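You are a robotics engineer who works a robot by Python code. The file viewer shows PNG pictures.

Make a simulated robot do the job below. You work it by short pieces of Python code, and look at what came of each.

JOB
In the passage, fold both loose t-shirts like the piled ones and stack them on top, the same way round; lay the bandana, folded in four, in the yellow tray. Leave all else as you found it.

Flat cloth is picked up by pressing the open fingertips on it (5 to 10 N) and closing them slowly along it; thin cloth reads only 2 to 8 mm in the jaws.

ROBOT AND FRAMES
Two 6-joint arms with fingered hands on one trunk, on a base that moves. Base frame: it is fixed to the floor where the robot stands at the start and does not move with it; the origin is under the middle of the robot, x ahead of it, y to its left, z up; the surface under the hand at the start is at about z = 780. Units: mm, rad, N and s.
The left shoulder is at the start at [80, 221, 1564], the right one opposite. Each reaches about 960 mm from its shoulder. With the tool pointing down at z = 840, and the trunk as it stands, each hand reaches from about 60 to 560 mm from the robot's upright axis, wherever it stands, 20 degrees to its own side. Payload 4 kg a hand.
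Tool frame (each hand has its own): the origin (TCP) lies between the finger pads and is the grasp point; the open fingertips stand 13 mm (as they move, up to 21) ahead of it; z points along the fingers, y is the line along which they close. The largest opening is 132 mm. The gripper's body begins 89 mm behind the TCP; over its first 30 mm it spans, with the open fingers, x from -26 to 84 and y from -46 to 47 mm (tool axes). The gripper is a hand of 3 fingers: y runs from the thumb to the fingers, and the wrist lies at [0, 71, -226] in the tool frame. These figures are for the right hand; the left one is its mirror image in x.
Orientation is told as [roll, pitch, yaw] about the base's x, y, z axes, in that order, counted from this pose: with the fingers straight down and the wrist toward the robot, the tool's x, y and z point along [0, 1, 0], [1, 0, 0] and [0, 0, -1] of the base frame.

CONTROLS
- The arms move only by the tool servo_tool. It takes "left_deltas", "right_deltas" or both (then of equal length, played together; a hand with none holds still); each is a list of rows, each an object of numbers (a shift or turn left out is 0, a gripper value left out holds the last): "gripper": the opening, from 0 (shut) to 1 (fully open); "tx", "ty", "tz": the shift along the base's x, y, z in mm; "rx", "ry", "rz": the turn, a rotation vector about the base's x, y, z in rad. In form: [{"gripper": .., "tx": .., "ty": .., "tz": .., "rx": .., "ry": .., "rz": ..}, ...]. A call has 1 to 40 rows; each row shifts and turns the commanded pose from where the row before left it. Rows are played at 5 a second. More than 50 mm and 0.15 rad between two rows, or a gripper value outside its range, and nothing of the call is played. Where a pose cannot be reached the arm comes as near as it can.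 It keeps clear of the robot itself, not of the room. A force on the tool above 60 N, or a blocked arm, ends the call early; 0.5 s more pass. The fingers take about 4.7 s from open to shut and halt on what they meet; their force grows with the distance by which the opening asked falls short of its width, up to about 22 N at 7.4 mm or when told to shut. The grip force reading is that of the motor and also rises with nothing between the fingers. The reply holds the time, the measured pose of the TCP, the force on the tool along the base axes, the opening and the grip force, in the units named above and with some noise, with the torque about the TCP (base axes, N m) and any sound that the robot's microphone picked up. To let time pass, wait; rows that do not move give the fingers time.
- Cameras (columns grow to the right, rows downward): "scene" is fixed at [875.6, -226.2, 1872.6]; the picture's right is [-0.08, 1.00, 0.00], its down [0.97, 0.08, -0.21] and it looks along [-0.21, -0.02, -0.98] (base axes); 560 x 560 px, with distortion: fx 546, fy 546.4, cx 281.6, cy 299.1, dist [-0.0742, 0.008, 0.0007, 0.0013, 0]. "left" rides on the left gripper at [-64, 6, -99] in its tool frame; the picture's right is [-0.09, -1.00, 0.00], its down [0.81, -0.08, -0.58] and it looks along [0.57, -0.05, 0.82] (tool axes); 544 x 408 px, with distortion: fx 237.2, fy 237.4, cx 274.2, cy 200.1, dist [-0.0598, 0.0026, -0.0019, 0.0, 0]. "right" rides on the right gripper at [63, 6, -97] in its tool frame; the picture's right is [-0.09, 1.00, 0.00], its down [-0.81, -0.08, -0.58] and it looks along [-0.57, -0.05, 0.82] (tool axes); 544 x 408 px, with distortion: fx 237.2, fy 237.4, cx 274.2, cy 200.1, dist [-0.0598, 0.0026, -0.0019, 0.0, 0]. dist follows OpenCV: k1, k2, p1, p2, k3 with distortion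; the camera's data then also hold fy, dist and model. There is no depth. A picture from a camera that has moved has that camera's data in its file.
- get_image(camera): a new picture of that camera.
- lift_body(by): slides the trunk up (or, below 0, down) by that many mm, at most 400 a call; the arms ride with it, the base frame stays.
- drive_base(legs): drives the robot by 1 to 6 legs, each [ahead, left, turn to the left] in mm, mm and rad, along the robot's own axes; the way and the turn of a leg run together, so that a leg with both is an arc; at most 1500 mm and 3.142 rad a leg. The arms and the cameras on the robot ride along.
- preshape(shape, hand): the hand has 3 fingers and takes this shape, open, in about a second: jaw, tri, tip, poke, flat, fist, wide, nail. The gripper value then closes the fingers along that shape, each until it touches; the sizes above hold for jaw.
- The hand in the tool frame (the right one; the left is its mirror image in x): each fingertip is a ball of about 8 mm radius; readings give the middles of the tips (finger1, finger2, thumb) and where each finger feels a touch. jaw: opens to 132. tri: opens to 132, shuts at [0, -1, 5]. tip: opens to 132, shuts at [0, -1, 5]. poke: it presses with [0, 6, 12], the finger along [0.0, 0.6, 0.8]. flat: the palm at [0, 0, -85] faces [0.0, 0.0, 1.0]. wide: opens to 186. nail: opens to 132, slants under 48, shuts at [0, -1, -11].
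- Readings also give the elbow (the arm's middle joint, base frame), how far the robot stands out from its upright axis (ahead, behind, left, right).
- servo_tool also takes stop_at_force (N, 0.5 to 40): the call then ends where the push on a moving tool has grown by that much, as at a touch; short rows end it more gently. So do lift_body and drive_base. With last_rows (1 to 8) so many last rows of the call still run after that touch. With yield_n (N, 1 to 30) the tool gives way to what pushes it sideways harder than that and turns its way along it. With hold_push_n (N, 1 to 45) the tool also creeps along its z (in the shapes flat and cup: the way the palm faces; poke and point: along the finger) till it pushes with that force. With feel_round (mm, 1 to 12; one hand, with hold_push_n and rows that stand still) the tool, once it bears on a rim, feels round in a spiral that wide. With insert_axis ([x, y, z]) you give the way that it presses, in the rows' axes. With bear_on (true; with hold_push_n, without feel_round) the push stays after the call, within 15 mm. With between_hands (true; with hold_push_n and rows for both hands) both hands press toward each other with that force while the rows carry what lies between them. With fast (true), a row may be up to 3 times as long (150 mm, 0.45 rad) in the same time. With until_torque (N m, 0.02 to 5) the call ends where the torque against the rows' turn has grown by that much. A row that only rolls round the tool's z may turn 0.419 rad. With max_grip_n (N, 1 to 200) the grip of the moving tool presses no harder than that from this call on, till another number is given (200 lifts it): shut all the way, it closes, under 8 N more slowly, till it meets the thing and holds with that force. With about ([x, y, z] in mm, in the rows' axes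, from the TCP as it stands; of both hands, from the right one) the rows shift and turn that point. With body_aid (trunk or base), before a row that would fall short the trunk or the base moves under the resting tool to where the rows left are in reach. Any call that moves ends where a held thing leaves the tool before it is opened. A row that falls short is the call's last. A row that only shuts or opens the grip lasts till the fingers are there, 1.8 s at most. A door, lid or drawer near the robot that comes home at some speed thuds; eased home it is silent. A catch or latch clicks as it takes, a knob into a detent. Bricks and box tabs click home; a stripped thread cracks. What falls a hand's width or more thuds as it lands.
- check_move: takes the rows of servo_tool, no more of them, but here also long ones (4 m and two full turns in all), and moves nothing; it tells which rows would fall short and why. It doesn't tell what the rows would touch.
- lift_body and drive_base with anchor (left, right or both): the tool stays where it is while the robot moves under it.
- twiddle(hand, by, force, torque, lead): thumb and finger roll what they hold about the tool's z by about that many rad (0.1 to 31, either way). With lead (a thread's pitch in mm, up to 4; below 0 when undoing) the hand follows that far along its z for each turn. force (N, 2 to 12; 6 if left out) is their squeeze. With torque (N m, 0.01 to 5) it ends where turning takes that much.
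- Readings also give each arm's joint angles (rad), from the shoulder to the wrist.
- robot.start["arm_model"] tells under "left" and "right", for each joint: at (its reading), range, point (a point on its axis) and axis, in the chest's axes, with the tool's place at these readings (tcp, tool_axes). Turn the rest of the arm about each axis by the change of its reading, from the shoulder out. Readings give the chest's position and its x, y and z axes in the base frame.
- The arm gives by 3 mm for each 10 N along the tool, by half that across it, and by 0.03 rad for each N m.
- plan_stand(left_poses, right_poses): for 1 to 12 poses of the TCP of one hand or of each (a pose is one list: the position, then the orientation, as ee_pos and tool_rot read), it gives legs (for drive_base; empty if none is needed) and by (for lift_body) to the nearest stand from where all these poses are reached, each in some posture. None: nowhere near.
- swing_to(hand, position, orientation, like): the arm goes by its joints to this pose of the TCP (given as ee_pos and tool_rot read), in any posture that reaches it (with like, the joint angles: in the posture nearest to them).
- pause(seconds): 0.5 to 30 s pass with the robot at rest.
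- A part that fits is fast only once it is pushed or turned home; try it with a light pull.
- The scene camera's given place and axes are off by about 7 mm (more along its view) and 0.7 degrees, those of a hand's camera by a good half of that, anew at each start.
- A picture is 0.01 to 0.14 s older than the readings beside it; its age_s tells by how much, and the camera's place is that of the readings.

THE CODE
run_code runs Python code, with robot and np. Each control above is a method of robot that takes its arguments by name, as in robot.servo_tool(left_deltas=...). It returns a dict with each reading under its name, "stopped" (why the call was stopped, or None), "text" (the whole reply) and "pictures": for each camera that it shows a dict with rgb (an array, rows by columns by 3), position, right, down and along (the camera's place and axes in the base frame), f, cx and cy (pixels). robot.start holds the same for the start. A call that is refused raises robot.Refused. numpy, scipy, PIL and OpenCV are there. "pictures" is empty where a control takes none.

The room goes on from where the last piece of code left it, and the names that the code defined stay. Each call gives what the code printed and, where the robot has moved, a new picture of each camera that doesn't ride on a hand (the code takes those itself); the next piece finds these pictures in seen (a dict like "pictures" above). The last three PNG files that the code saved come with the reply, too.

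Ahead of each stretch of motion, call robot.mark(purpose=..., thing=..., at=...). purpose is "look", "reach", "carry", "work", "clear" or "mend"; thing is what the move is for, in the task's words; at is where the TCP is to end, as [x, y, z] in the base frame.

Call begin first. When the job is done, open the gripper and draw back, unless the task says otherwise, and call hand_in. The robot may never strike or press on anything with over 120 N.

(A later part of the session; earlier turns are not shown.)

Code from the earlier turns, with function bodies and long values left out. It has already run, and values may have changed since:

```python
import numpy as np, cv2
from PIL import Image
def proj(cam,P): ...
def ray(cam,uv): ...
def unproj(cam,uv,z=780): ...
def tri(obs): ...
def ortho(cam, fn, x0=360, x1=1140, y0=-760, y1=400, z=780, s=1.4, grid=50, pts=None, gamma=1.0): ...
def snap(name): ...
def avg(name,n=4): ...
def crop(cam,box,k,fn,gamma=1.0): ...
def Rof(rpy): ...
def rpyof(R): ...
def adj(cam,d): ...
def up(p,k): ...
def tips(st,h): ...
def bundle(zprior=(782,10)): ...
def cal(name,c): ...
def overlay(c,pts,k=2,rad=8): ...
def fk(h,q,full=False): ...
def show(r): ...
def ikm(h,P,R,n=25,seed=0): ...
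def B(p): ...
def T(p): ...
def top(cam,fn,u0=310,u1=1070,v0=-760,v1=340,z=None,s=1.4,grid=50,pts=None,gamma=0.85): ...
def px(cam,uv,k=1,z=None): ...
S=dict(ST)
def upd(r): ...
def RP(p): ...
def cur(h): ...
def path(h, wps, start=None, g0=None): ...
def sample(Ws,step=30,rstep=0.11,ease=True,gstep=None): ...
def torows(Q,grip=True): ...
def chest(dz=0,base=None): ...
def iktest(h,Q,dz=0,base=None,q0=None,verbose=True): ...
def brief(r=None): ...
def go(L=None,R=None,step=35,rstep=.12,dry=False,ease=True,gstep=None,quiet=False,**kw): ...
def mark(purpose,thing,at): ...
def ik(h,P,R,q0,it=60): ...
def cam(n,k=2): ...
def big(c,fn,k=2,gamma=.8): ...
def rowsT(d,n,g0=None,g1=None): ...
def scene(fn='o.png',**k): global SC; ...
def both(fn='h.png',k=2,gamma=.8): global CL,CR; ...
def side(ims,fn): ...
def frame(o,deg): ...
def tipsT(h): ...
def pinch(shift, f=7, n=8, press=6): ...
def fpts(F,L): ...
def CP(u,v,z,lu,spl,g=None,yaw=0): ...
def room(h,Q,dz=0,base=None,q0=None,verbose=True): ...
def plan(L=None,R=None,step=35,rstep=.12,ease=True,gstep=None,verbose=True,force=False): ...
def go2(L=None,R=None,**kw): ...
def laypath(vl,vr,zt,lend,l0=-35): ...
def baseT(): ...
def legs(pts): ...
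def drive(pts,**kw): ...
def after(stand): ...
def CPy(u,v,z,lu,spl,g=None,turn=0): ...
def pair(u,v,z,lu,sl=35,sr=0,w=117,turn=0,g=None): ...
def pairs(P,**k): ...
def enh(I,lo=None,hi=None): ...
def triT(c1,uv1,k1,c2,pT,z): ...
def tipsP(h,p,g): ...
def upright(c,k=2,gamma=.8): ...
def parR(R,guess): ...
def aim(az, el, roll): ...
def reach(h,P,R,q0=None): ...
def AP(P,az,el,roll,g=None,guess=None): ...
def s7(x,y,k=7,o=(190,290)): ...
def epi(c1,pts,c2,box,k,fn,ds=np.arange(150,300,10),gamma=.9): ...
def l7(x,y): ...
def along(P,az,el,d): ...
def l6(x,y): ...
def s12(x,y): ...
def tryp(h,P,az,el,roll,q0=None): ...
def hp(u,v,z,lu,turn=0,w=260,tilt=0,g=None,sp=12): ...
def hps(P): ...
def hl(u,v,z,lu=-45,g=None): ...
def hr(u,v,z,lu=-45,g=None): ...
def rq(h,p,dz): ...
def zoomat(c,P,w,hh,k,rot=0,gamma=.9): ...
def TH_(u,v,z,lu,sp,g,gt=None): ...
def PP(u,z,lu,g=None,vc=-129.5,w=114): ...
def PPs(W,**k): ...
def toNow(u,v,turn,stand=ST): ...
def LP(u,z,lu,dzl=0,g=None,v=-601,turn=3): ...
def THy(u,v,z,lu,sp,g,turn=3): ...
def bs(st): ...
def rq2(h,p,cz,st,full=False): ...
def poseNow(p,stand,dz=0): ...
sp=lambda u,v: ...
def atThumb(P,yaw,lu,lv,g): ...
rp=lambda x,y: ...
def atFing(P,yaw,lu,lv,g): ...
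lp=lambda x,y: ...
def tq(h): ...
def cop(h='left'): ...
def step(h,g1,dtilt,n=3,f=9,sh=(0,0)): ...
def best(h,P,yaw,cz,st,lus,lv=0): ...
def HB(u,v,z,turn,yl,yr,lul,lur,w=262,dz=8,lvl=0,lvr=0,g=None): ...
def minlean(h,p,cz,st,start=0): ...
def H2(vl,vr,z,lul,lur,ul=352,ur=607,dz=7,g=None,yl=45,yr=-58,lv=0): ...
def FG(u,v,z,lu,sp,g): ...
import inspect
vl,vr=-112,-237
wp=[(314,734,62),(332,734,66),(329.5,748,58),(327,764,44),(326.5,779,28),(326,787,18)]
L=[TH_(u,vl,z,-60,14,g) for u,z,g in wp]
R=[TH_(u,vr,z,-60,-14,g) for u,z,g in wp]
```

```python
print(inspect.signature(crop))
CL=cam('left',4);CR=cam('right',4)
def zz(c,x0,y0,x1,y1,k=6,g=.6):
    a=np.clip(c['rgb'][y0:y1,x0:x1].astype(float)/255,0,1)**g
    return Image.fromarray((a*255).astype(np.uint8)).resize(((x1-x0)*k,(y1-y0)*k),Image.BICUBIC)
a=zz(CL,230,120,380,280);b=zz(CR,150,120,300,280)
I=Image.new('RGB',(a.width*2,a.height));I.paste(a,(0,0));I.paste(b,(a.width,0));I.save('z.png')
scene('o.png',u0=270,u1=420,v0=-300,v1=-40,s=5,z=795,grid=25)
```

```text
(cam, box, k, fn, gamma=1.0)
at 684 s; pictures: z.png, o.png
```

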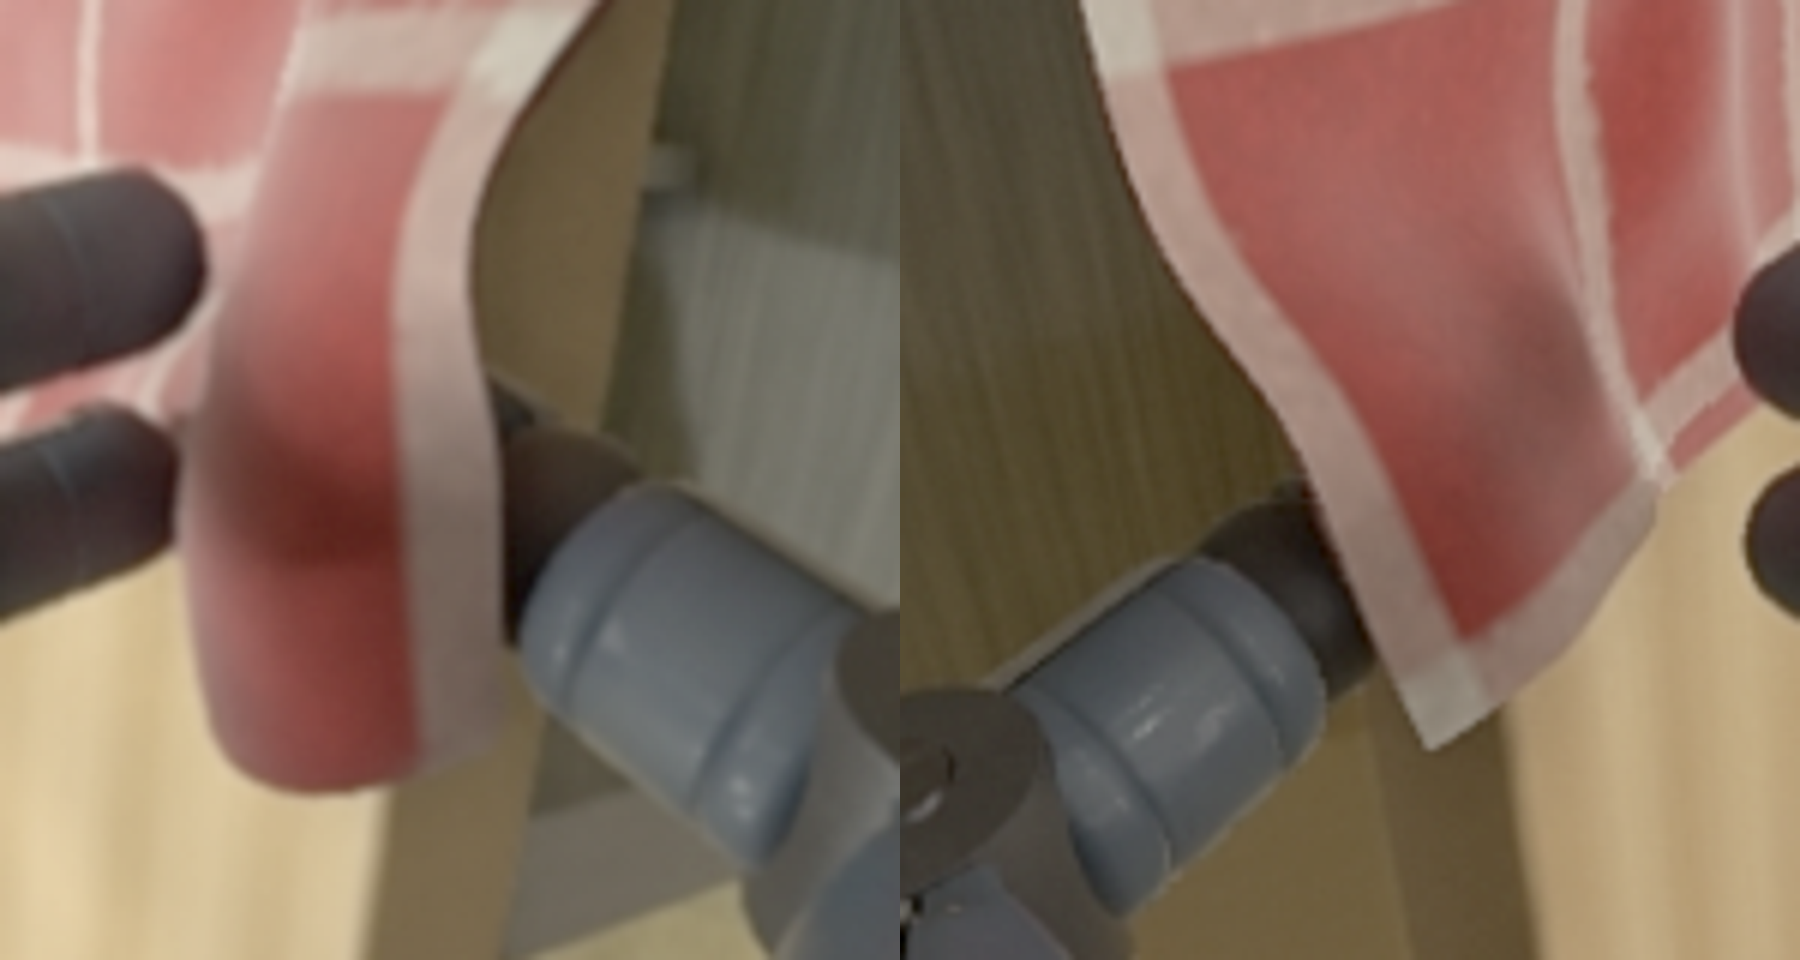

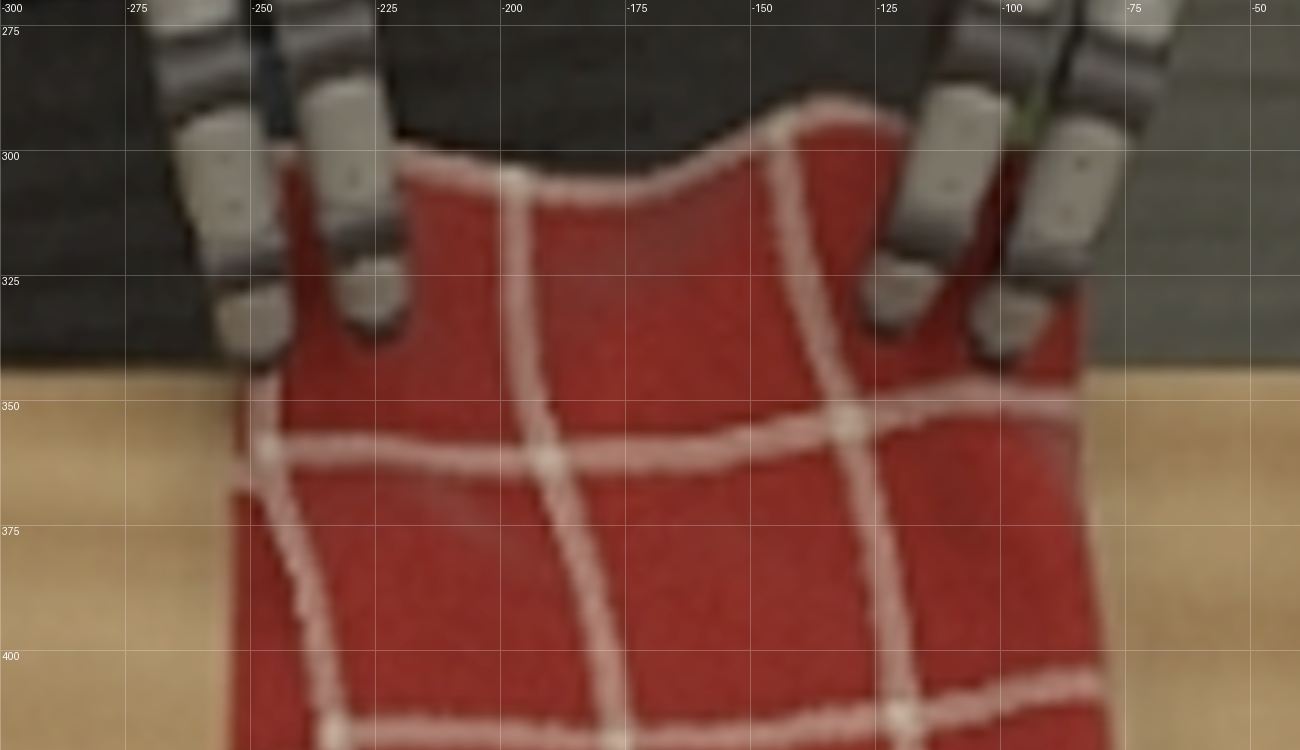

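```python
L=[CP(327.5,vl+1,803,-61,14,0)];R=[CP(327.5,vr,802,-61,-14,0)]
r=go2(L,R,step=10,gstep=4,quiet=True)
r=upd(robot.servo_tool(left_deltas=[{'gripper':0}]*3,right_deltas=[{'gripper':0}]*3));brief(r)
print(tipsT('left').round(1),tipsT('right').round(1))
both('h.png')
```

```text
left [ 327.4 -110.9  803.3   -8.4  -59.6   17. ] F [3.9, -2.6, 2.0] gap 6.8 grip 22.3
right [ 327.7 -236.9  801.5    8.   -59.3  -16.5] F [-2.6, 1.6, 1.2] gap 8.5 grip 21.7
t 686.8 stopped None chest z 1502.8 base [40.1, -223.2, 0.229]
  > left_mean force: [3.98, -2.52, 1.97]
  > right_mean force: [-2.46, 1.67, 1.05]
  > left joints allow a turn about the tool's z of: [3.491, -2.443]
  > right joints allow a turn about the tool's z of: [0.873, -5.061]
  > stops so far: 1
[[ 330.4 -123.9  807.9]
 [ 335.7  -99.5  806. ]
 [ 325.5 -110.3  797.1]] [[ 331.5 -224.9  808.4]
 [ 334.7 -248.7  805. ]
 [ 324.9 -236.9  796.6]]
at 687 s; pictures: scene, h.png
```

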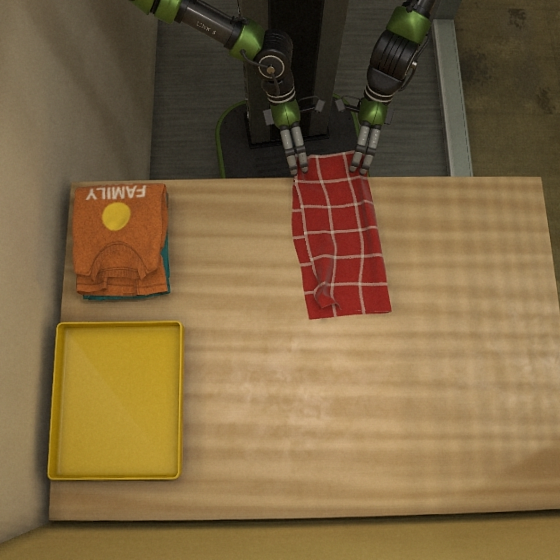

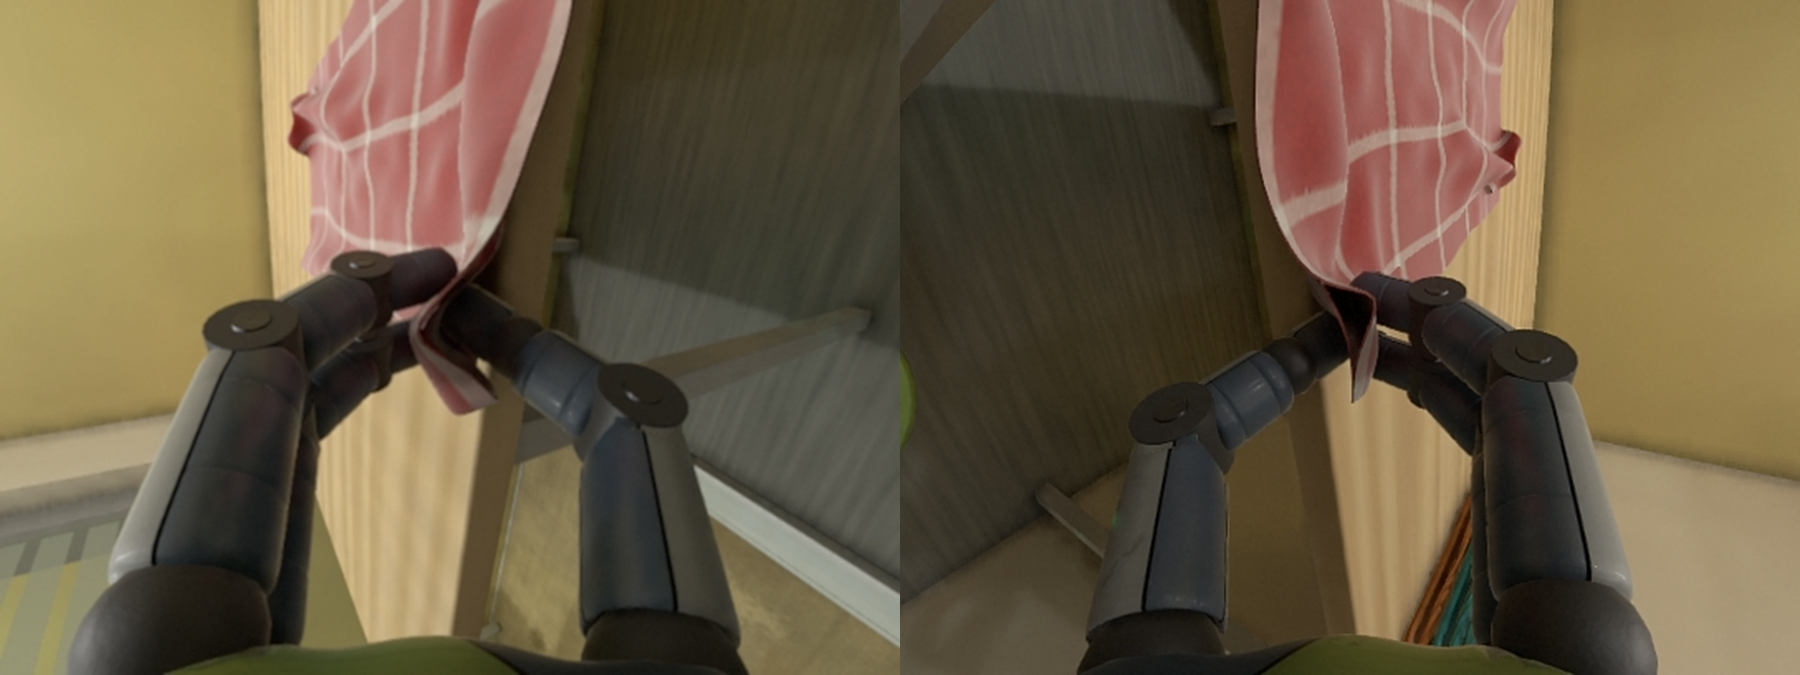

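```python
vc=-597;w=126
def TP(u,z,lu,g=None,sl=22,sr=-4,vc=vc,w=w): return CP(u,vc+w/2,z,lu,sl,g),CP(u,vc-w/2,z,lu,sr,g)
for st in [(190,-400,-5),(190,-400,-12),(190,-410,-20)]:
    for cz in (1503,):
        print(st,cz)
        for u,z,lu in [(720,1165,-55),(730,1115,-50),(815,1030,-42),(900,950,-38),(835,895,-35),(757,803,-27),(725,840,-27),(680,950,-35)]:
            l,r_=TP(u,z,lu)
            print('  ',u,z,lu,'L',rq2('left',l,cz,st),'R',rq2('right',r_,cz,st))
# thumb outline in tool frame from left camera
c=CL
Rl=RP(list(cur('left')));P0=np.array(S['left_ee_pos'])
```

```text
(190, -400, -5) 1503
   720 1165 -55 L 2.09/-1.94/0.49 E[381, -262, 1142] R -
   730 1115 -50 L 1.97/-1.88/0.48 E[382, -256, 1141] R -
   815 1030 -42 L 1.52/-1.72/0.35 E[440, -273, 1164] R 1.71/-1.94/-0.13 E[389, -640, 1148]
   900 950 -38 L 0.84/-1.43/0.18 E[524, -299, 1224] R 1.09/-1.65/-0.13 E[475, -645, 1195]
   835 895 -35 L 0.94/-1.41/0.22 E[481, -288, 1189] R 1.19/-1.65/-0.14 E[424, -642, 1164]
   757 803 -27 L 0.74/-1.29/0.21 E[465, -290, 1181] R 1.06/-1.57/-0.15 E[396, -640, 1151]
   725 840 -27 L 1.10/-1.46/0.32 E[418, -266, 1154] R 1.35/-1.73/-0.15 E[350, -636, 1136]
   680 950 -35 L 1.67/-1.67/0.50 E[353, -232, 1132] R 1.89/-1.92/-0.17 E[272, -627, 1124]
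(190, -400, -12) 1503
   720 1165 -55 L 2.18/-1.97/0.50 E[388, -262, 1136] R -
   730 1115 -50 L 2.06/-1.90/0.50 E[387, -256, 1134] R -
   815 1030 -42 L 1.63/-1.76/0.36 E[442, -274, 1152] R 1.61/-1.91/-0.12 E[385, -646, 1158]
   900 950 -38 L 1.04/-1.50/0.20 E[520, -298, 1197] R 0.92/-1.58/-0.12 E[477, -650, 1218]
   835 895 -35 L 1.11/-1.47/0.24 E[477, -286, 1169] R 1.05/-1.60/-0.13 E[426, -648, 1180]
   757 803 -27 L 0.93/-1.35/0.24 E[457, -284, 1160] R 0.92/-1.52/-0.13 E[401, -647, 1166]
   725 840 -27 L 1.23/-1.49/0.33 E[416, -263, 1142] R 1.24/-1.70/-0.13 E[351, -644, 1145]
   680 950 -35 L 1.76/-1.68/0.51 E[356, -229, 1127] R 1.81/-1.92/-0.14 E[270, -637, 1126]
(190, -410, -20) 1503
   720 1165 -55 L 2.30/-1.99/0.49 E[390, -268, 1129] R -
   730 1115 -50 L 2.18/-1.92/0.49 E[387, -262, 1128] R -
   815 1030 -42 L 1.77/-1.80/0.35 E[441, -284, 1140] R 1.48/-1.86/-0.09 E[381, -656, 1173]
   900 950 -38 L 1.23/-1.58/0.20 E[514, -306, 1172] R 0.65/-1.46/-0.10 E[485, -659, 1259]
   835 895 -35 L 1.28/-1.53/0.23 E[470, -293, 1150] R 0.85/-1.52/-0.10 E[431, -658, 1207]
   757 803 -27 L 1.12/-1.41/0.23 E[446, -287, 1142] R 0.70/-1.44/-0.11 E[412, -658, 1192]
   725 840 -27 L 1.37/-1.53/0.32 E[409, -269, 1131] R 1.10/-1.66/-0.10 E[353, -655, 1159]
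   680 950 -35 L 1.87/-1.69/0.50 E[352, -234, 1124] R 1.72/-1.90/-0.10 E[268, -650, 1131]
at 687 s; pictures: none, as the robot has not moved
```

```python
for st in [(180,-400,-10),(150,-400,-10)]:
  for cz in (1503,1540):
    print(st,cz)
    for u,z in [(715,1165),(730,1115),(815,1030),(900,950),(835,895),(757,803),(725,840),(680,950)]:
        out=[]
        for lu in np.arange(-20,-85,-4):
            l,r_=TP(u,z,lu)
            a=rq2('left',l,cz,st,True);b=rq2('right',r_,cz,st,True)
            if a is not None and b is not None and abs(a[0][5])<1.93 and abs(b[0][5])<1.93 and min(a[0][3],b[0][3])>.45:
                out=[lu,a[0][3].round(2),b[0][3].round(2),b[1].round(),b[2].round()];break
        print('  ',u,z,out)
```

```text
(180, -400, -10) 1503
   715 1165 [np.int64(-64), np.float64(2.17), np.float64(2.3), array([ 267., -636., 1126.]), array([ 544., -676., 1327.])]
   730 1115 [np.int64(-56), np.float64(2.04), np.float64(2.14), array([ 286., -638., 1129.]), array([ 583., -676., 1299.])]
   815 1030 [np.int64(-44), np.float64(1.58), np.float64(1.62), array([ 378., -644., 1156.]), array([ 709., -676., 1241.])]
   900 950 [np.int64(-28), np.float64(0.7), np.float64(0.6), array([ 526., -652., 1272.]), array([ 857., -676., 1182.])]
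   835 895 [np.int64(-20), np.float64(0.7), np.float64(0.64), array([ 500., -651., 1242.]), array([ 824., -676., 1131.])]
   757 803 [np.int64(-20), np.float64(0.67), np.float64(0.73), array([ 438., -649., 1190.]), array([ 746., -676., 1039.])]
   725 840 [np.int64(-20), np.float64(1.06), np.float64(1.12), array([ 382., -645., 1158.]), array([ 714., -676., 1076.])]
   680 950 [np.int64(-36), np.float64(1.72), np.float64(1.81), array([ 267., -635., 1126.]), array([ 605., -676., 1174.])]
(180, -400, -10) 1540
   715 1165 [np.int64(-60), np.float64(2.11), np.float64(2.22), array([ 262., -635., 1163.]), array([ 555., -676., 1339.])]
   730 1115 [np.int64(-52), np.float64(1.96), np.float64(2.05), array([ 286., -638., 1166.]), array([ 596., -676., 1309.])]
   815 1030 [np.int64(-36), np.float64(1.42), np.float64(1.45), array([ 401., -646., 1204.]), array([ 740., -676., 1254.])]
   900 950 [np.int64(-32), np.float64(0.59), np.float64(0.51), array([ 521., -652., 1303.]), array([ 841., -676., 1178.])]
   835 895 [np.int64(-24), np.float64(0.56), np.float64(0.53), array([ 498., -651., 1278.]), array([ 808., -676., 1129.])]
   757 803 [np.int64(-28), np.float64(0.53), np.float64(0.68), array([ 423., -649., 1217.]), array([ 714., -676., 1035.])]
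   725 840 [np.int64(-20), np.float64(0.87), np.float64(0.94), array([ 396., -646., 1201.]), array([ 714., -676., 1076.])]
   680 950 [np.int64(-32), np.float64(1.59), np.float64(1.68), array([ 279., -636., 1165.]), array([ 621., -676., 1178.])]
(150, -400, -10) 1503
   715 1165 [np.int64(-64), np.float64(2.1), np.float64(2.21), array([ 264., -639., 1130.]), array([ 544., -676., 1327.])]
   730 1115 [np.int64(-56), np.float64(1.97), np.float64(2.05), array([ 283., -640., 1134.]), array([ 583., -676., 1299.])]
   815 1030 [np.int64(-40), np.float64(1.44), np.float64(1.45), array([ 389., -647., 1177.]), array([ 724., -676., 1248.])]
   900 950 [np.int64(-36), np.float64(0.66), np.float64(0.57), array([ 496., -652., 1273.]), array([ 825., -676., 1174.])]
   835 895 [np.int64(-28), np.float64(0.68), np.float64(0.64), array([ 468., -651., 1240.]), array([ 792., -676., 1127.])]
   757 803 [np.int64(-24), np.float64(0.52), np.float64(0.59), array([ 432., -650., 1207.]), array([ 730., -676., 1037.])]
   725 840 [np.int64(-20), np.float64(0.92), np.float64(0.96), array([ 386., -647., 1176.]), array([ 714., -676., 1076.])]
   680 950 [np.int64(-36), np.float64(1.64), np.float64(1.72), array([ 266., -638., 1131.]), array([ 605., -676., 1174.])]
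(150, -400, -10) 1540
   715 1165 [np.int64(-60), np.float64(2.04), np.float64(2.14), array([ 260., -638., 1167.]), array([ 555., -676., 1339.])]
   730 1115 [np.int64(-52), np.float64(1.89), np.float64(1.96), array([ 283., -640., 1171.]), array([ 596., -676., 1309.])]
   815 1030 [np.int64(-32), np.float64(1.25), np.float64(1.25), array([ 414., -648., 1230.]), array([ 756., -676., 1258.])]
   900 950 [np.int64(-44), np.float64(0.62), np.float64(0.59), array([ 474., -651., 1283.]), array([ 794., -676., 1161.])]
   835 895 [np.int64(-32), np.float64(0.51), np.float64(0.5), array([ 470., -652., 1279.]), array([ 776., -676., 1123.])]
   757 803 [np.int64(-40), np.float64(0.52), np.float64(0.69), array([ 380., -648., 1209.]), array([ 666., -676., 1021.])]
   725 840 [np.int64(-20), np.float64(0.68), np.float64(0.75), array([ 405., -649., 1225.]), array([ 714., -676., 1076.])]
   680 950 [np.int64(-28), np.float64(1.47), np.float64(1.54), array([ 295., -640., 1174.]), array([ 637., -676., 1182.])]
at 687 s; pictures: none, as the robot has not moved
```

```python
ST3=np.array([180,-400,-10.])
def TP(u,z,lu,g=None,sl=24,sr=-4,vc=-597,w=126): return CP(u,vc+w/2,z,lu,sl,g),CP(u,vc-w/2,z,lu,sr,g)
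hl,hr=[poseNow(p,ST3) for p in TP(712,1175,-68,0)]
print(np.round(hl,1),np.round(hr,1))
a1=pair(375,-176,865,-60,15,-13,126,1,0);a2=pair(480,-195,1010,-62,19,-9,126,8,0)
L=[a1[0],a2[0],hl];R=[a1[1],a2[1],hr]
print(plan(L,R,step=28))
Qs=sample({'left':path('left',L),'right':path('right',R)},28,.12)
print(np.linalg.norm(Qs['left'][:,:3]-Qs['right'][:,:3],axis=1).round(1))
```

```text
[ 568.1 -186.7 1175.     1.9  -69.4    9.     0. ] [ 607.5 -306.4 1175.    20.9  -62.9  -26.1    0. ]
19 rows every row is in reach
left OK bad [] elbow v -26..82 u -84..123 z>1124 | wrist v -151..-56 u 170..383 z>971 | cam v>-253 | j3>1.65 j5<1.72 j6<0.39
right OK bad [] elbow v -571..-429 u 24..163 z>1124 | wrist v -378..-290 u 171..439 z>970 | cam v>-267 | j3>1.61 j5<1.82 j6<1.30
True
[126.  126.  126.  126.  126.  126.  126.  125.9 125.9 125.9 126.  126.  126.  126.  126.  125.9 125.9 125.9 126.  126. ]
at 687 s; pictures: scene
```

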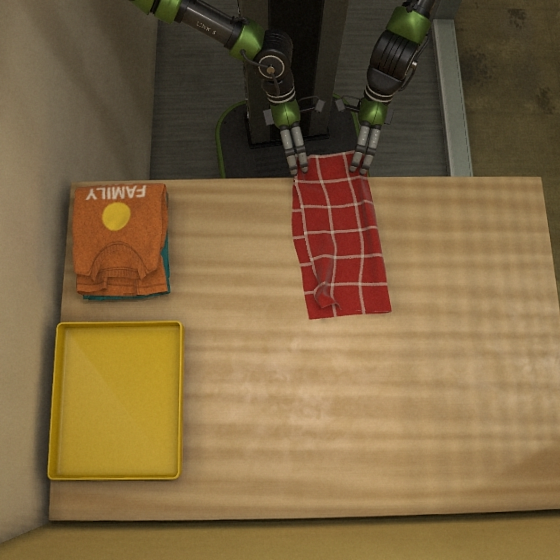

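```python
mark('carry','bandana',hl)
r=go2(L,R,step=26)
both('h.png')
```

```text
left [ 568.  -187.  1174.7    1.5  -69.     9.3] F [4.2, -1.8, 1.7] gap 6.8 grip 21.7
right [ 607.  -305.8 1174.8   20.7  -63.1  -26.2] F [-2.9, 1.7, 0.6] gap 8.5 grip 22.6
t 692.1 stopped None chest z 1502.8 base [40.1, -223.2, 0.229]
  > left joints allow a turn about the tool's z of: [3.665, -2.443]
  > right joints allow a turn about the tool's z of: [5.585, -5.934]
  > stops so far: 1
at 693 s; pictures: scene, h.png
```

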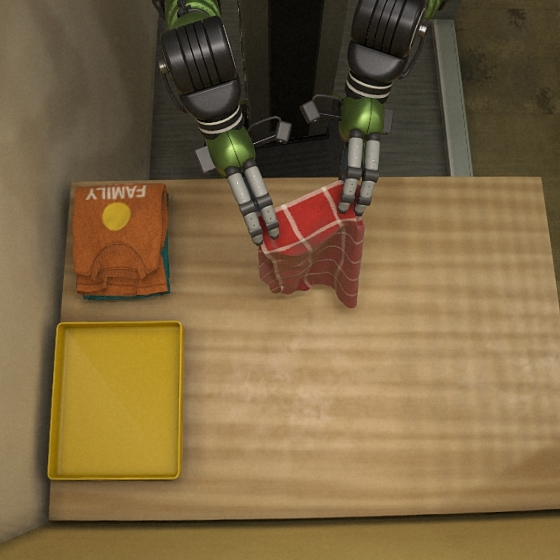

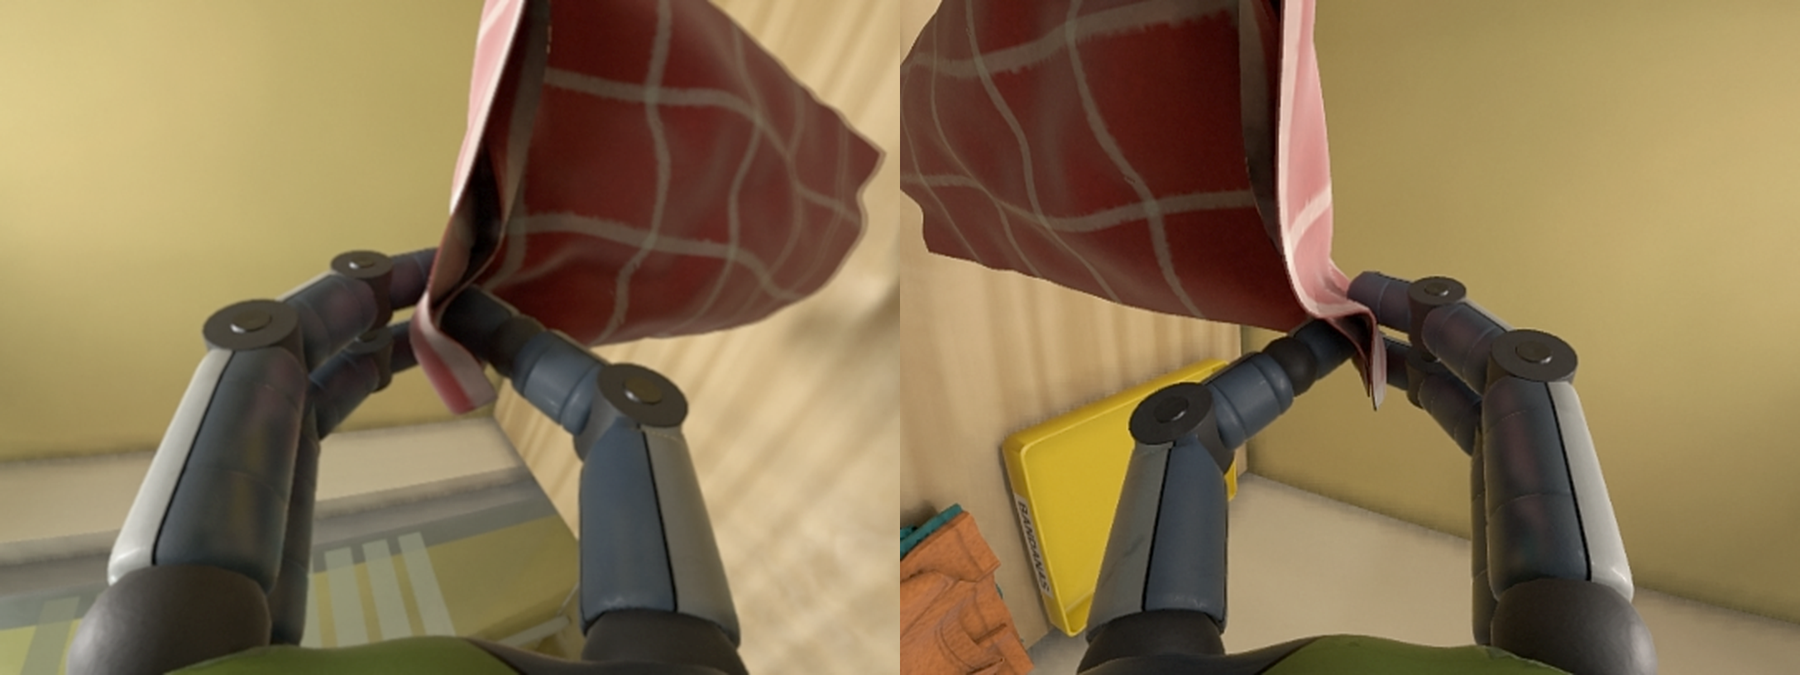

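```python
SC=cam('scene',5)
zz(SC,235,165,385,325,7,.7).save('s.png')
CL=cam('left',4);CR=cam('right',4)
a=zz(CL,394,0,544,220,5);b=zz(CR,0,0,150,220,5)
I=Image.new('RGB',(a.width*2,a.height));I.paste(a,(0,0));I.paste(b,(a.width,0));I.save('z.png')
```

```text
at 693 s; pictures: s.png, z.png
```

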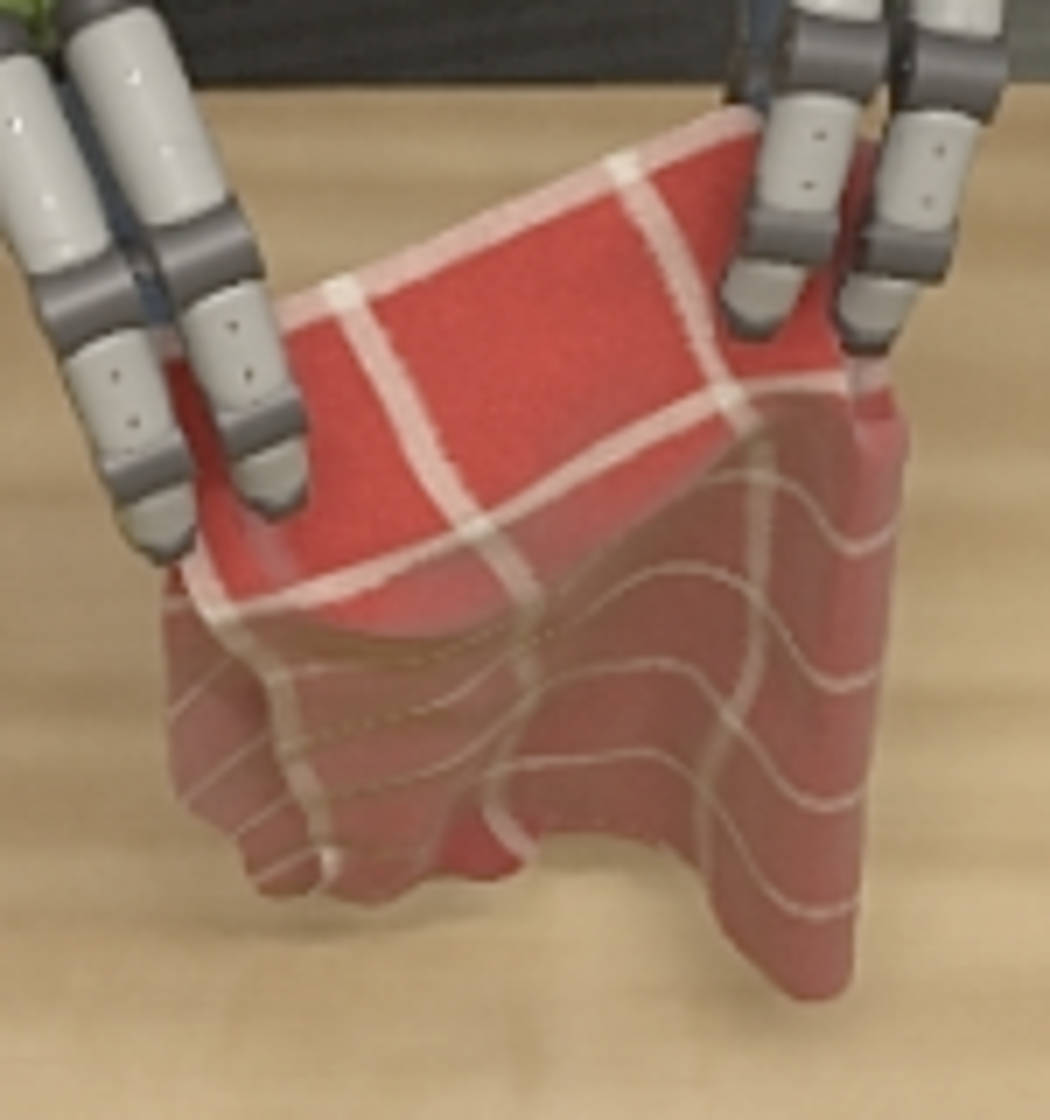

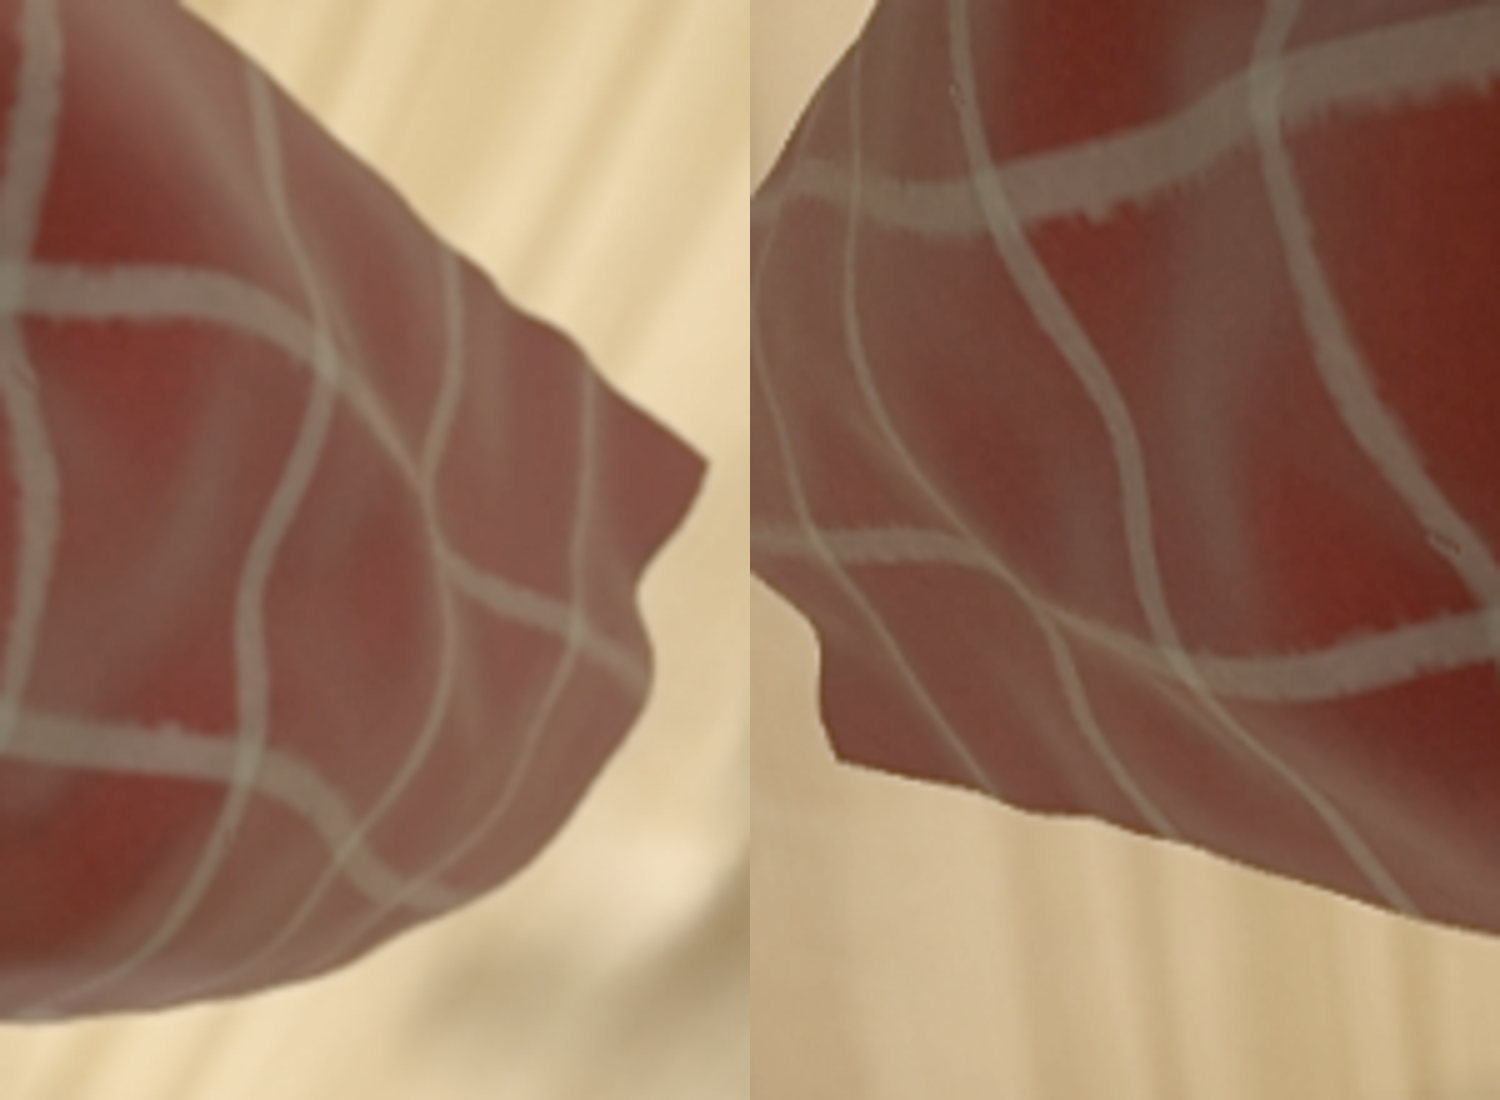

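```python
def sp(x,y): return np.array([235,165])+up((x,y),7)
def lp(x,y): return np.array([394,0])+up((x,y),5)
def rp(x,y): return up((x-750,y),5)
for nm,o in [('fold corner',[(CR,rp(838,760)),(SC,sp(845,992))]),
             ('right corner a',[(CL,lp(710,462)),(SC,sp(255,893))]),
             ('right corner b',[(CL,lp(710,462)),(SC,sp(175,790))]),
             ('right corner c',[(CL,lp(710,462)),(SC,sp(295,897))]),
             ]:
    P,e=tri(o);print(nm,T(P).round(1),np.round(e,1))
# lower edge as seen from left cam, assuming z
for z in (845,855):
    print(z,[T(unproj(CL,lp(*q),z)).round().tolist() for q in [(710,462),(640,590),(650,690),(530,860),(460,905),(330,975)]])
    print(z,[T(unproj(SC,sp(*q),z)).round().tolist() for q in [(175,790),(255,893),(325,885),(380,903),(440,875),(525,865),(580,833),(690,865),(715,920),(810,1000),(850,985)]])
```

```text
fold corner [ 625.8 -217.5  904.9] [75.4 75.4]
right corner a [ 612.6 -294.7  858.9] [4.5 4.5]
right corner b [ 596.  -302.3  897.1] [17.7 17.7]
right corner c [ 613.  -289.1  860.8] [1. 1.]
845 [[619.0, -292.0, 845.0], [618.0, -262.0, 845.0], [605.0, -242.0, 845.0], [608.0, -196.0, 845.0], [617.0, -180.0, 845.0], [636.0, -148.0, 845.0]]
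845 [[579.0, -321.0, 845.0], [608.0, -299.0, 845.0], [606.0, -280.0, 845.0], [612.0, -265.0, 845.0], [604.0, -248.0, 845.0], [601.0, -224.0, 845.0], [592.0, -209.0, 845.0], [602.0, -178.0, 845.0], [618.0, -172.0, 845.0], [640.0, -147.0, 845.0], [636.0, -135.0, 845.0]]
855 [[615.0, -291.0, 855.0], [615.0, -262.0, 855.0], [602.0, -242.0, 855.0], [604.0, -198.0, 855.0], [613.0, -181.0, 855.0], [632.0, -150.0, 855.0]]
855 [[581.0, -321.0, 855.0], [611.0, -299.0, 855.0], [609.0, -280.0, 855.0], [614.0, -265.0, 855.0], [606.0, -248.0, 855.0], [604.0, -225.0, 855.0], [595.0, -209.0, 855.0], [604.0, -179.0, 855.0], [620.0, -173.0, 855.0], [643.0, -148.0, 855.0], [638.0, -137.0, 855.0]]
at 693 s; pictures: none, as the robot has not moved
```

```python
r=upd(robot.pause(seconds=2))
SC=cam('scene',5)
zz(SC,235,165,385,325,7,.7).save('s.png')
both('h.png')
```

```text
at 695 s; pictures: scene, s.png, h.png
```

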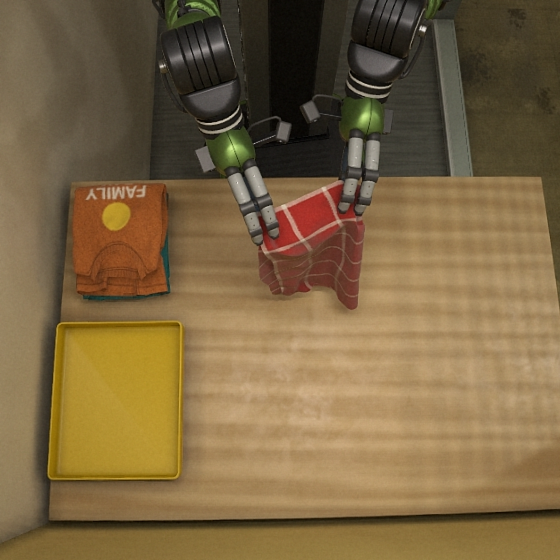

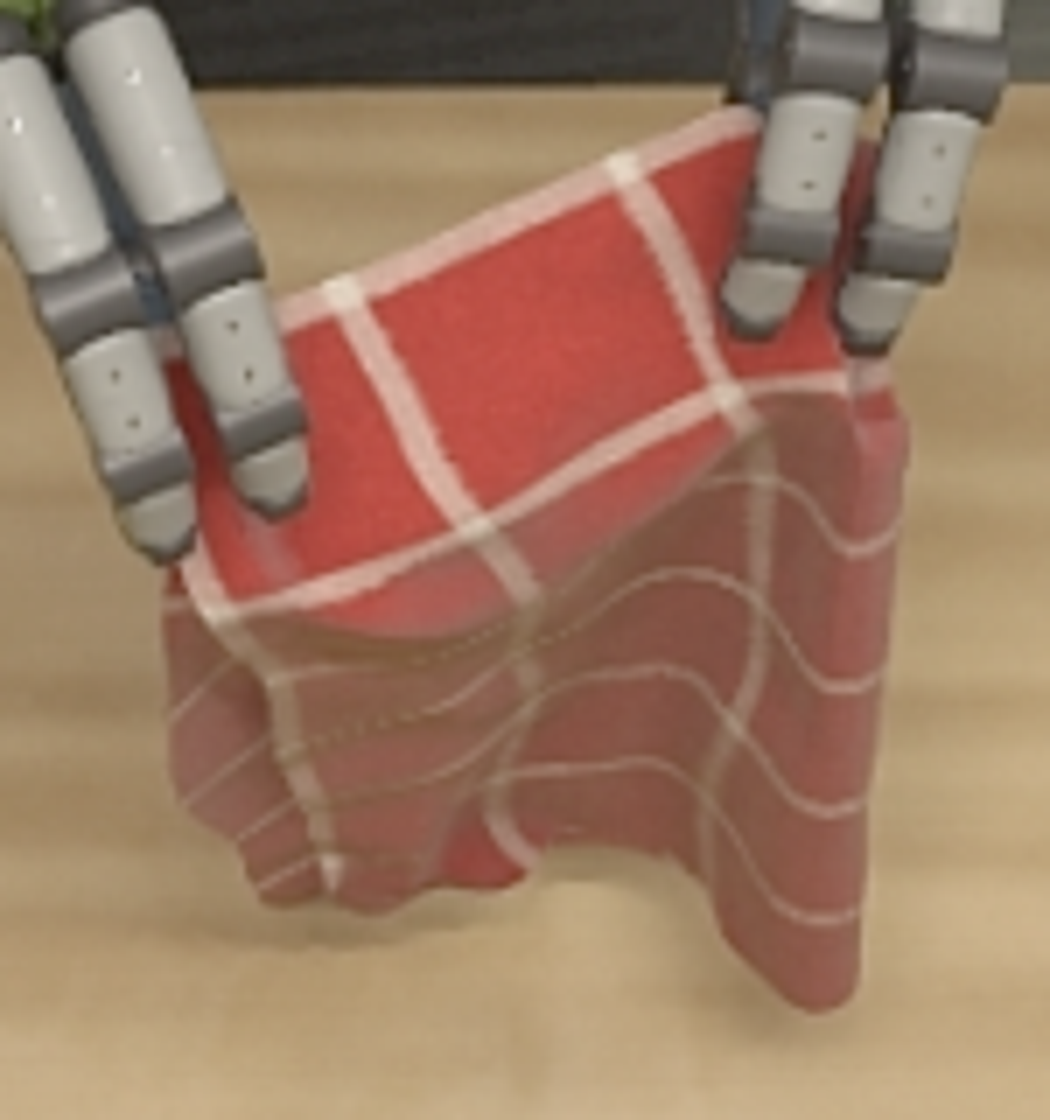

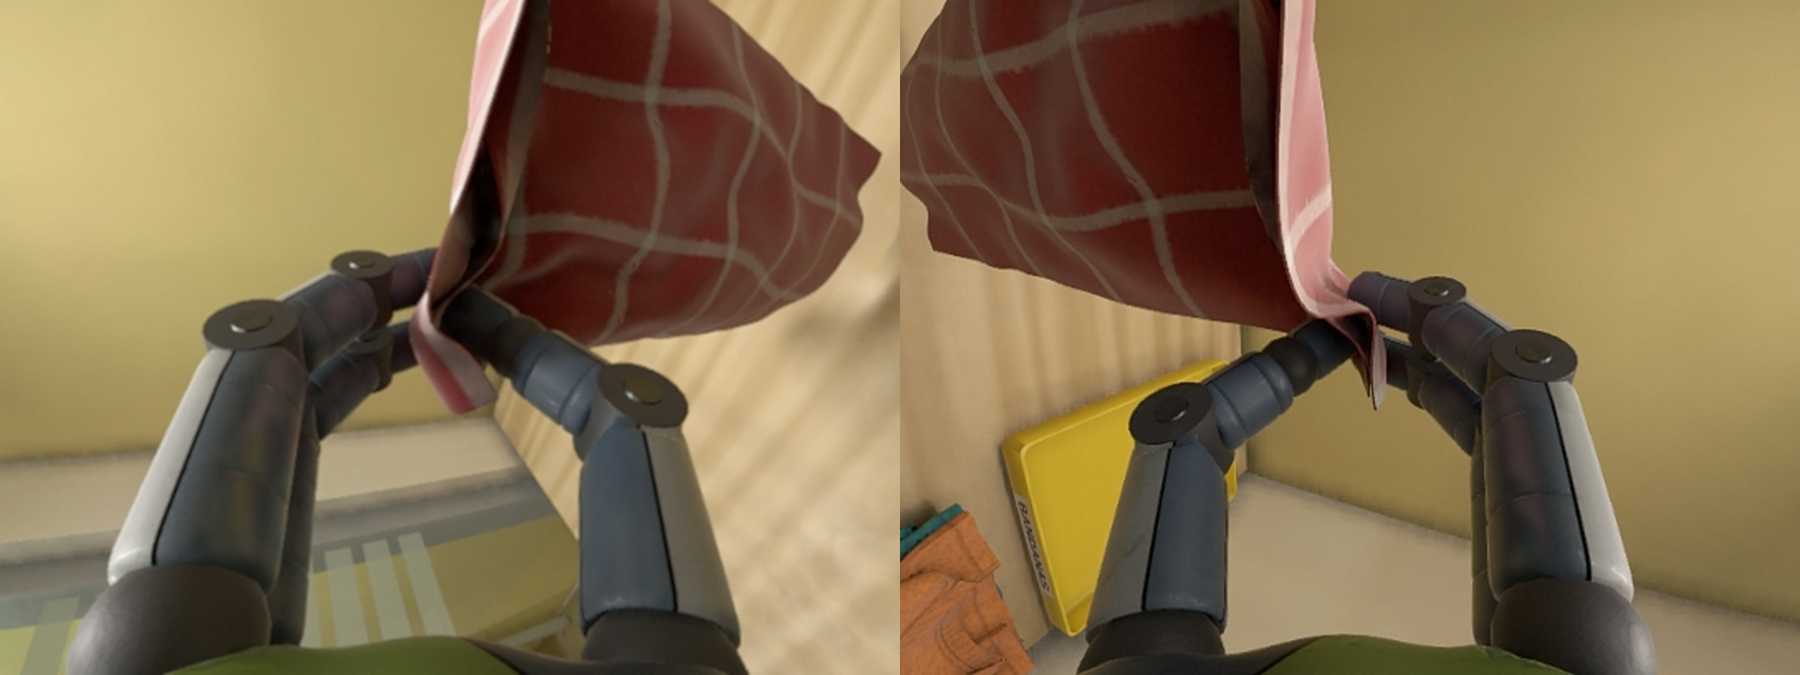

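```python
print([j['range'] for j in robot.start['arm_model']['right']['joints']] if 'joints' in robot.start['arm_model']['right'] else robot.start['arm_model']['right'].keys())
for st in [(165,-400,-10),(165,-400,-15),(150,-400,-10)]:
    print(st)
    for u,z in [(655,1160),(655,1100),(730,1100),(800,1095),(885,1060),(903,1000),(900,945),(835,895),(757,803)]:
        out=[]
        for lu in np.arange(-20,-89,-3):
            l,r_=TP(u,z,lu)
            a=rq2('left',l,1503,st,True);b=rq2('right',r_,1503,st,True)
            if a is not None and b is not None and abs(a[0][5])<1.95 and abs(b[0][5])<1.95 and min(a[0][3],b[0][3])>.45:
                out=[int(lu),float(a[0][3].round(2)),float(b[0][3].round(2)),b[1].round(),b[2].round()];break
        print('  ',u,z,out)
```

```text
dict_keys(['at', 'range', 'point', 'axis', 'slides', 'tcp', 'tool_axes'])
(165, -400, -10)
   655 1160 [-62, 2.26, 2.41, array([ 216., -631., 1124.]), array([ 489., -676., 1328.])]
   655 1100 [-56, 2.15, 2.28, array([ 207., -630., 1124.]), array([ 508., -676., 1284.])]
   730 1100 [-53, 1.97, 2.05, array([ 290., -640., 1132.]), array([ 593., -676., 1292.])]
   800 1095 [-50, 1.75, 1.79, array([ 360., -645., 1155.]), array([ 673., -676., 1294.])]
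   885 1060 [-35, 1.2, 1.16, array([ 475., -650., 1232.]), array([ 814., -676., 1285.])]
   903 1000 [-26, 0.72, 0.56, array([ 532., -652., 1303.]), array([ 868., -676., 1233.])]
   900 945 [-32, 0.65, 0.55, array([ 513., -652., 1275.]), array([ 841., -676., 1173.])]
   835 895 [-23, 0.66, 0.6, array([ 490., -651., 1247.]), array([ 812., -676., 1130.])]
   757 803 [-20, 0.53, 0.59, array([ 448., -650., 1208.]), array([ 746., -676., 1039.])]
(165, -400, -15)
   655 1160 [-62, 2.32, 2.35, array([ 215., -637., 1125.]), array([ 489., -676., 1328.])]
   655 1100 [-56, 2.2, 2.23, array([ 206., -635., 1124.]), array([ 508., -676., 1284.])]
   730 1100 [-53, 2.04, 1.99, array([ 287., -644., 1137.]), array([ 593., -676., 1292.])]
   800 1095 [-50, 1.83, 1.72, array([ 356., -648., 1162.]), array([ 673., -676., 1294.])]
   885 1060 [-26, 1.16, 0.79, array([ 506., -654., 1295.]), array([ 850., -676., 1293.])]
   903 1000 [-32, 1.02, 0.59, array([ 507., -654., 1296.]), array([ 844., -676., 1228.])]
   900 945 [-38, 0.96, 0.55, array([ 491., -654., 1273.]), array([ 817., -676., 1166.])]
   835 895 [-26, 0.91, 0.48, array([ 485., -654., 1265.]), array([ 800., -676., 1128.])]
   757 803 [-23, 0.8, 0.48, array([ 445., -653., 1222.]), array([ 734., -676., 1038.])]
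(150, -400, -10)
   655 1160 [-62, 2.23, 2.37, array([ 215., -633., 1125.]), array([ 489., -676., 1328.])]
   655 1100 [-56, 2.12, 2.24, array([ 207., -632., 1124.]), array([ 508., -676., 1284.])]
   730 1100 [-53, 1.93, 2.01, array([ 288., -641., 1136.]), array([ 593., -676., 1292.])]
   800 1095 [-50, 1.7, 1.74, array([ 357., -646., 1160.]), array([ 673., -676., 1294.])]
   885 1060 [-20, 0.78, 0.57, array([ 533., -653., 1332.]), array([ 874., -676., 1296.])]
   903 1000 [-29, 0.67, 0.5, array([ 522., -653., 1312.]), array([ 856., -676., 1231.])]
   900 945 [-35, 0.59, 0.47, array([ 506., -652., 1286.]), array([ 829., -676., 1170.])]
   835 895 [-26, 0.62, 0.56, array([ 480., -652., 1254.]), array([ 800., -676., 1128.])]
   757 803 [-23, 0.47, 0.55, array([ 439., -651., 1213.]), array([ 734., -676., 1038.])]
at 695 s; pictures: none, as the robot has not moved
```

```python
pts=[(38,-296,0),(125,-335,0),(172,-400,-10)]
for p in pts: print(after(p))
mark('carry','bandana',[704,-534,1175])
r=drive(pts)
SC=cam('scene',4)
top(SC,'o.png',u0=480,u1=1000,v0=-760,v1=-380,s=2.2,z=786)
both('h.png')
```

```text
{'left elbow': array([ 168., -113., 1129.]), 'left tcp': array([ 585., -336., 1175.]), 'right elbow': array([ 147., -517., 1125.]), 'right tcp': array([ 607., -459., 1175.])}
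{'left elbow': array([ 255., -152., 1129.]), 'left tcp': array([ 672., -375., 1175.]), 'right elbow': array([ 234., -556., 1125.]), 'right tcp': array([ 694., -498., 1175.])}
{'left elbow': array([ 332., -242., 1129.]), 'left tcp': array([ 704., -534., 1175.]), 'right elbow': array([ 240., -637., 1125.]), 'right tcp': array([ 704., -659., 1175.])}
left [ 703.3 -533.3 1174.9  -16.5  -62.9   30.3] F [3.0, -3.5, 2.1] gap 6.8 grip 22.4
right [ 703.9 -658.7 1175.4    2.7  -68.2   -5.1] F [-2.1, 2.6, 1.1] gap 8.5 grip 22.2
t 698.0 stopped None chest z 1502.8 base [204.4, -390.0, -0.084]
  > stops so far: 1
base (table frame) [ 170.3 -406.    -9.7]
at 699 s; pictures: scene, o.png, h.png
```

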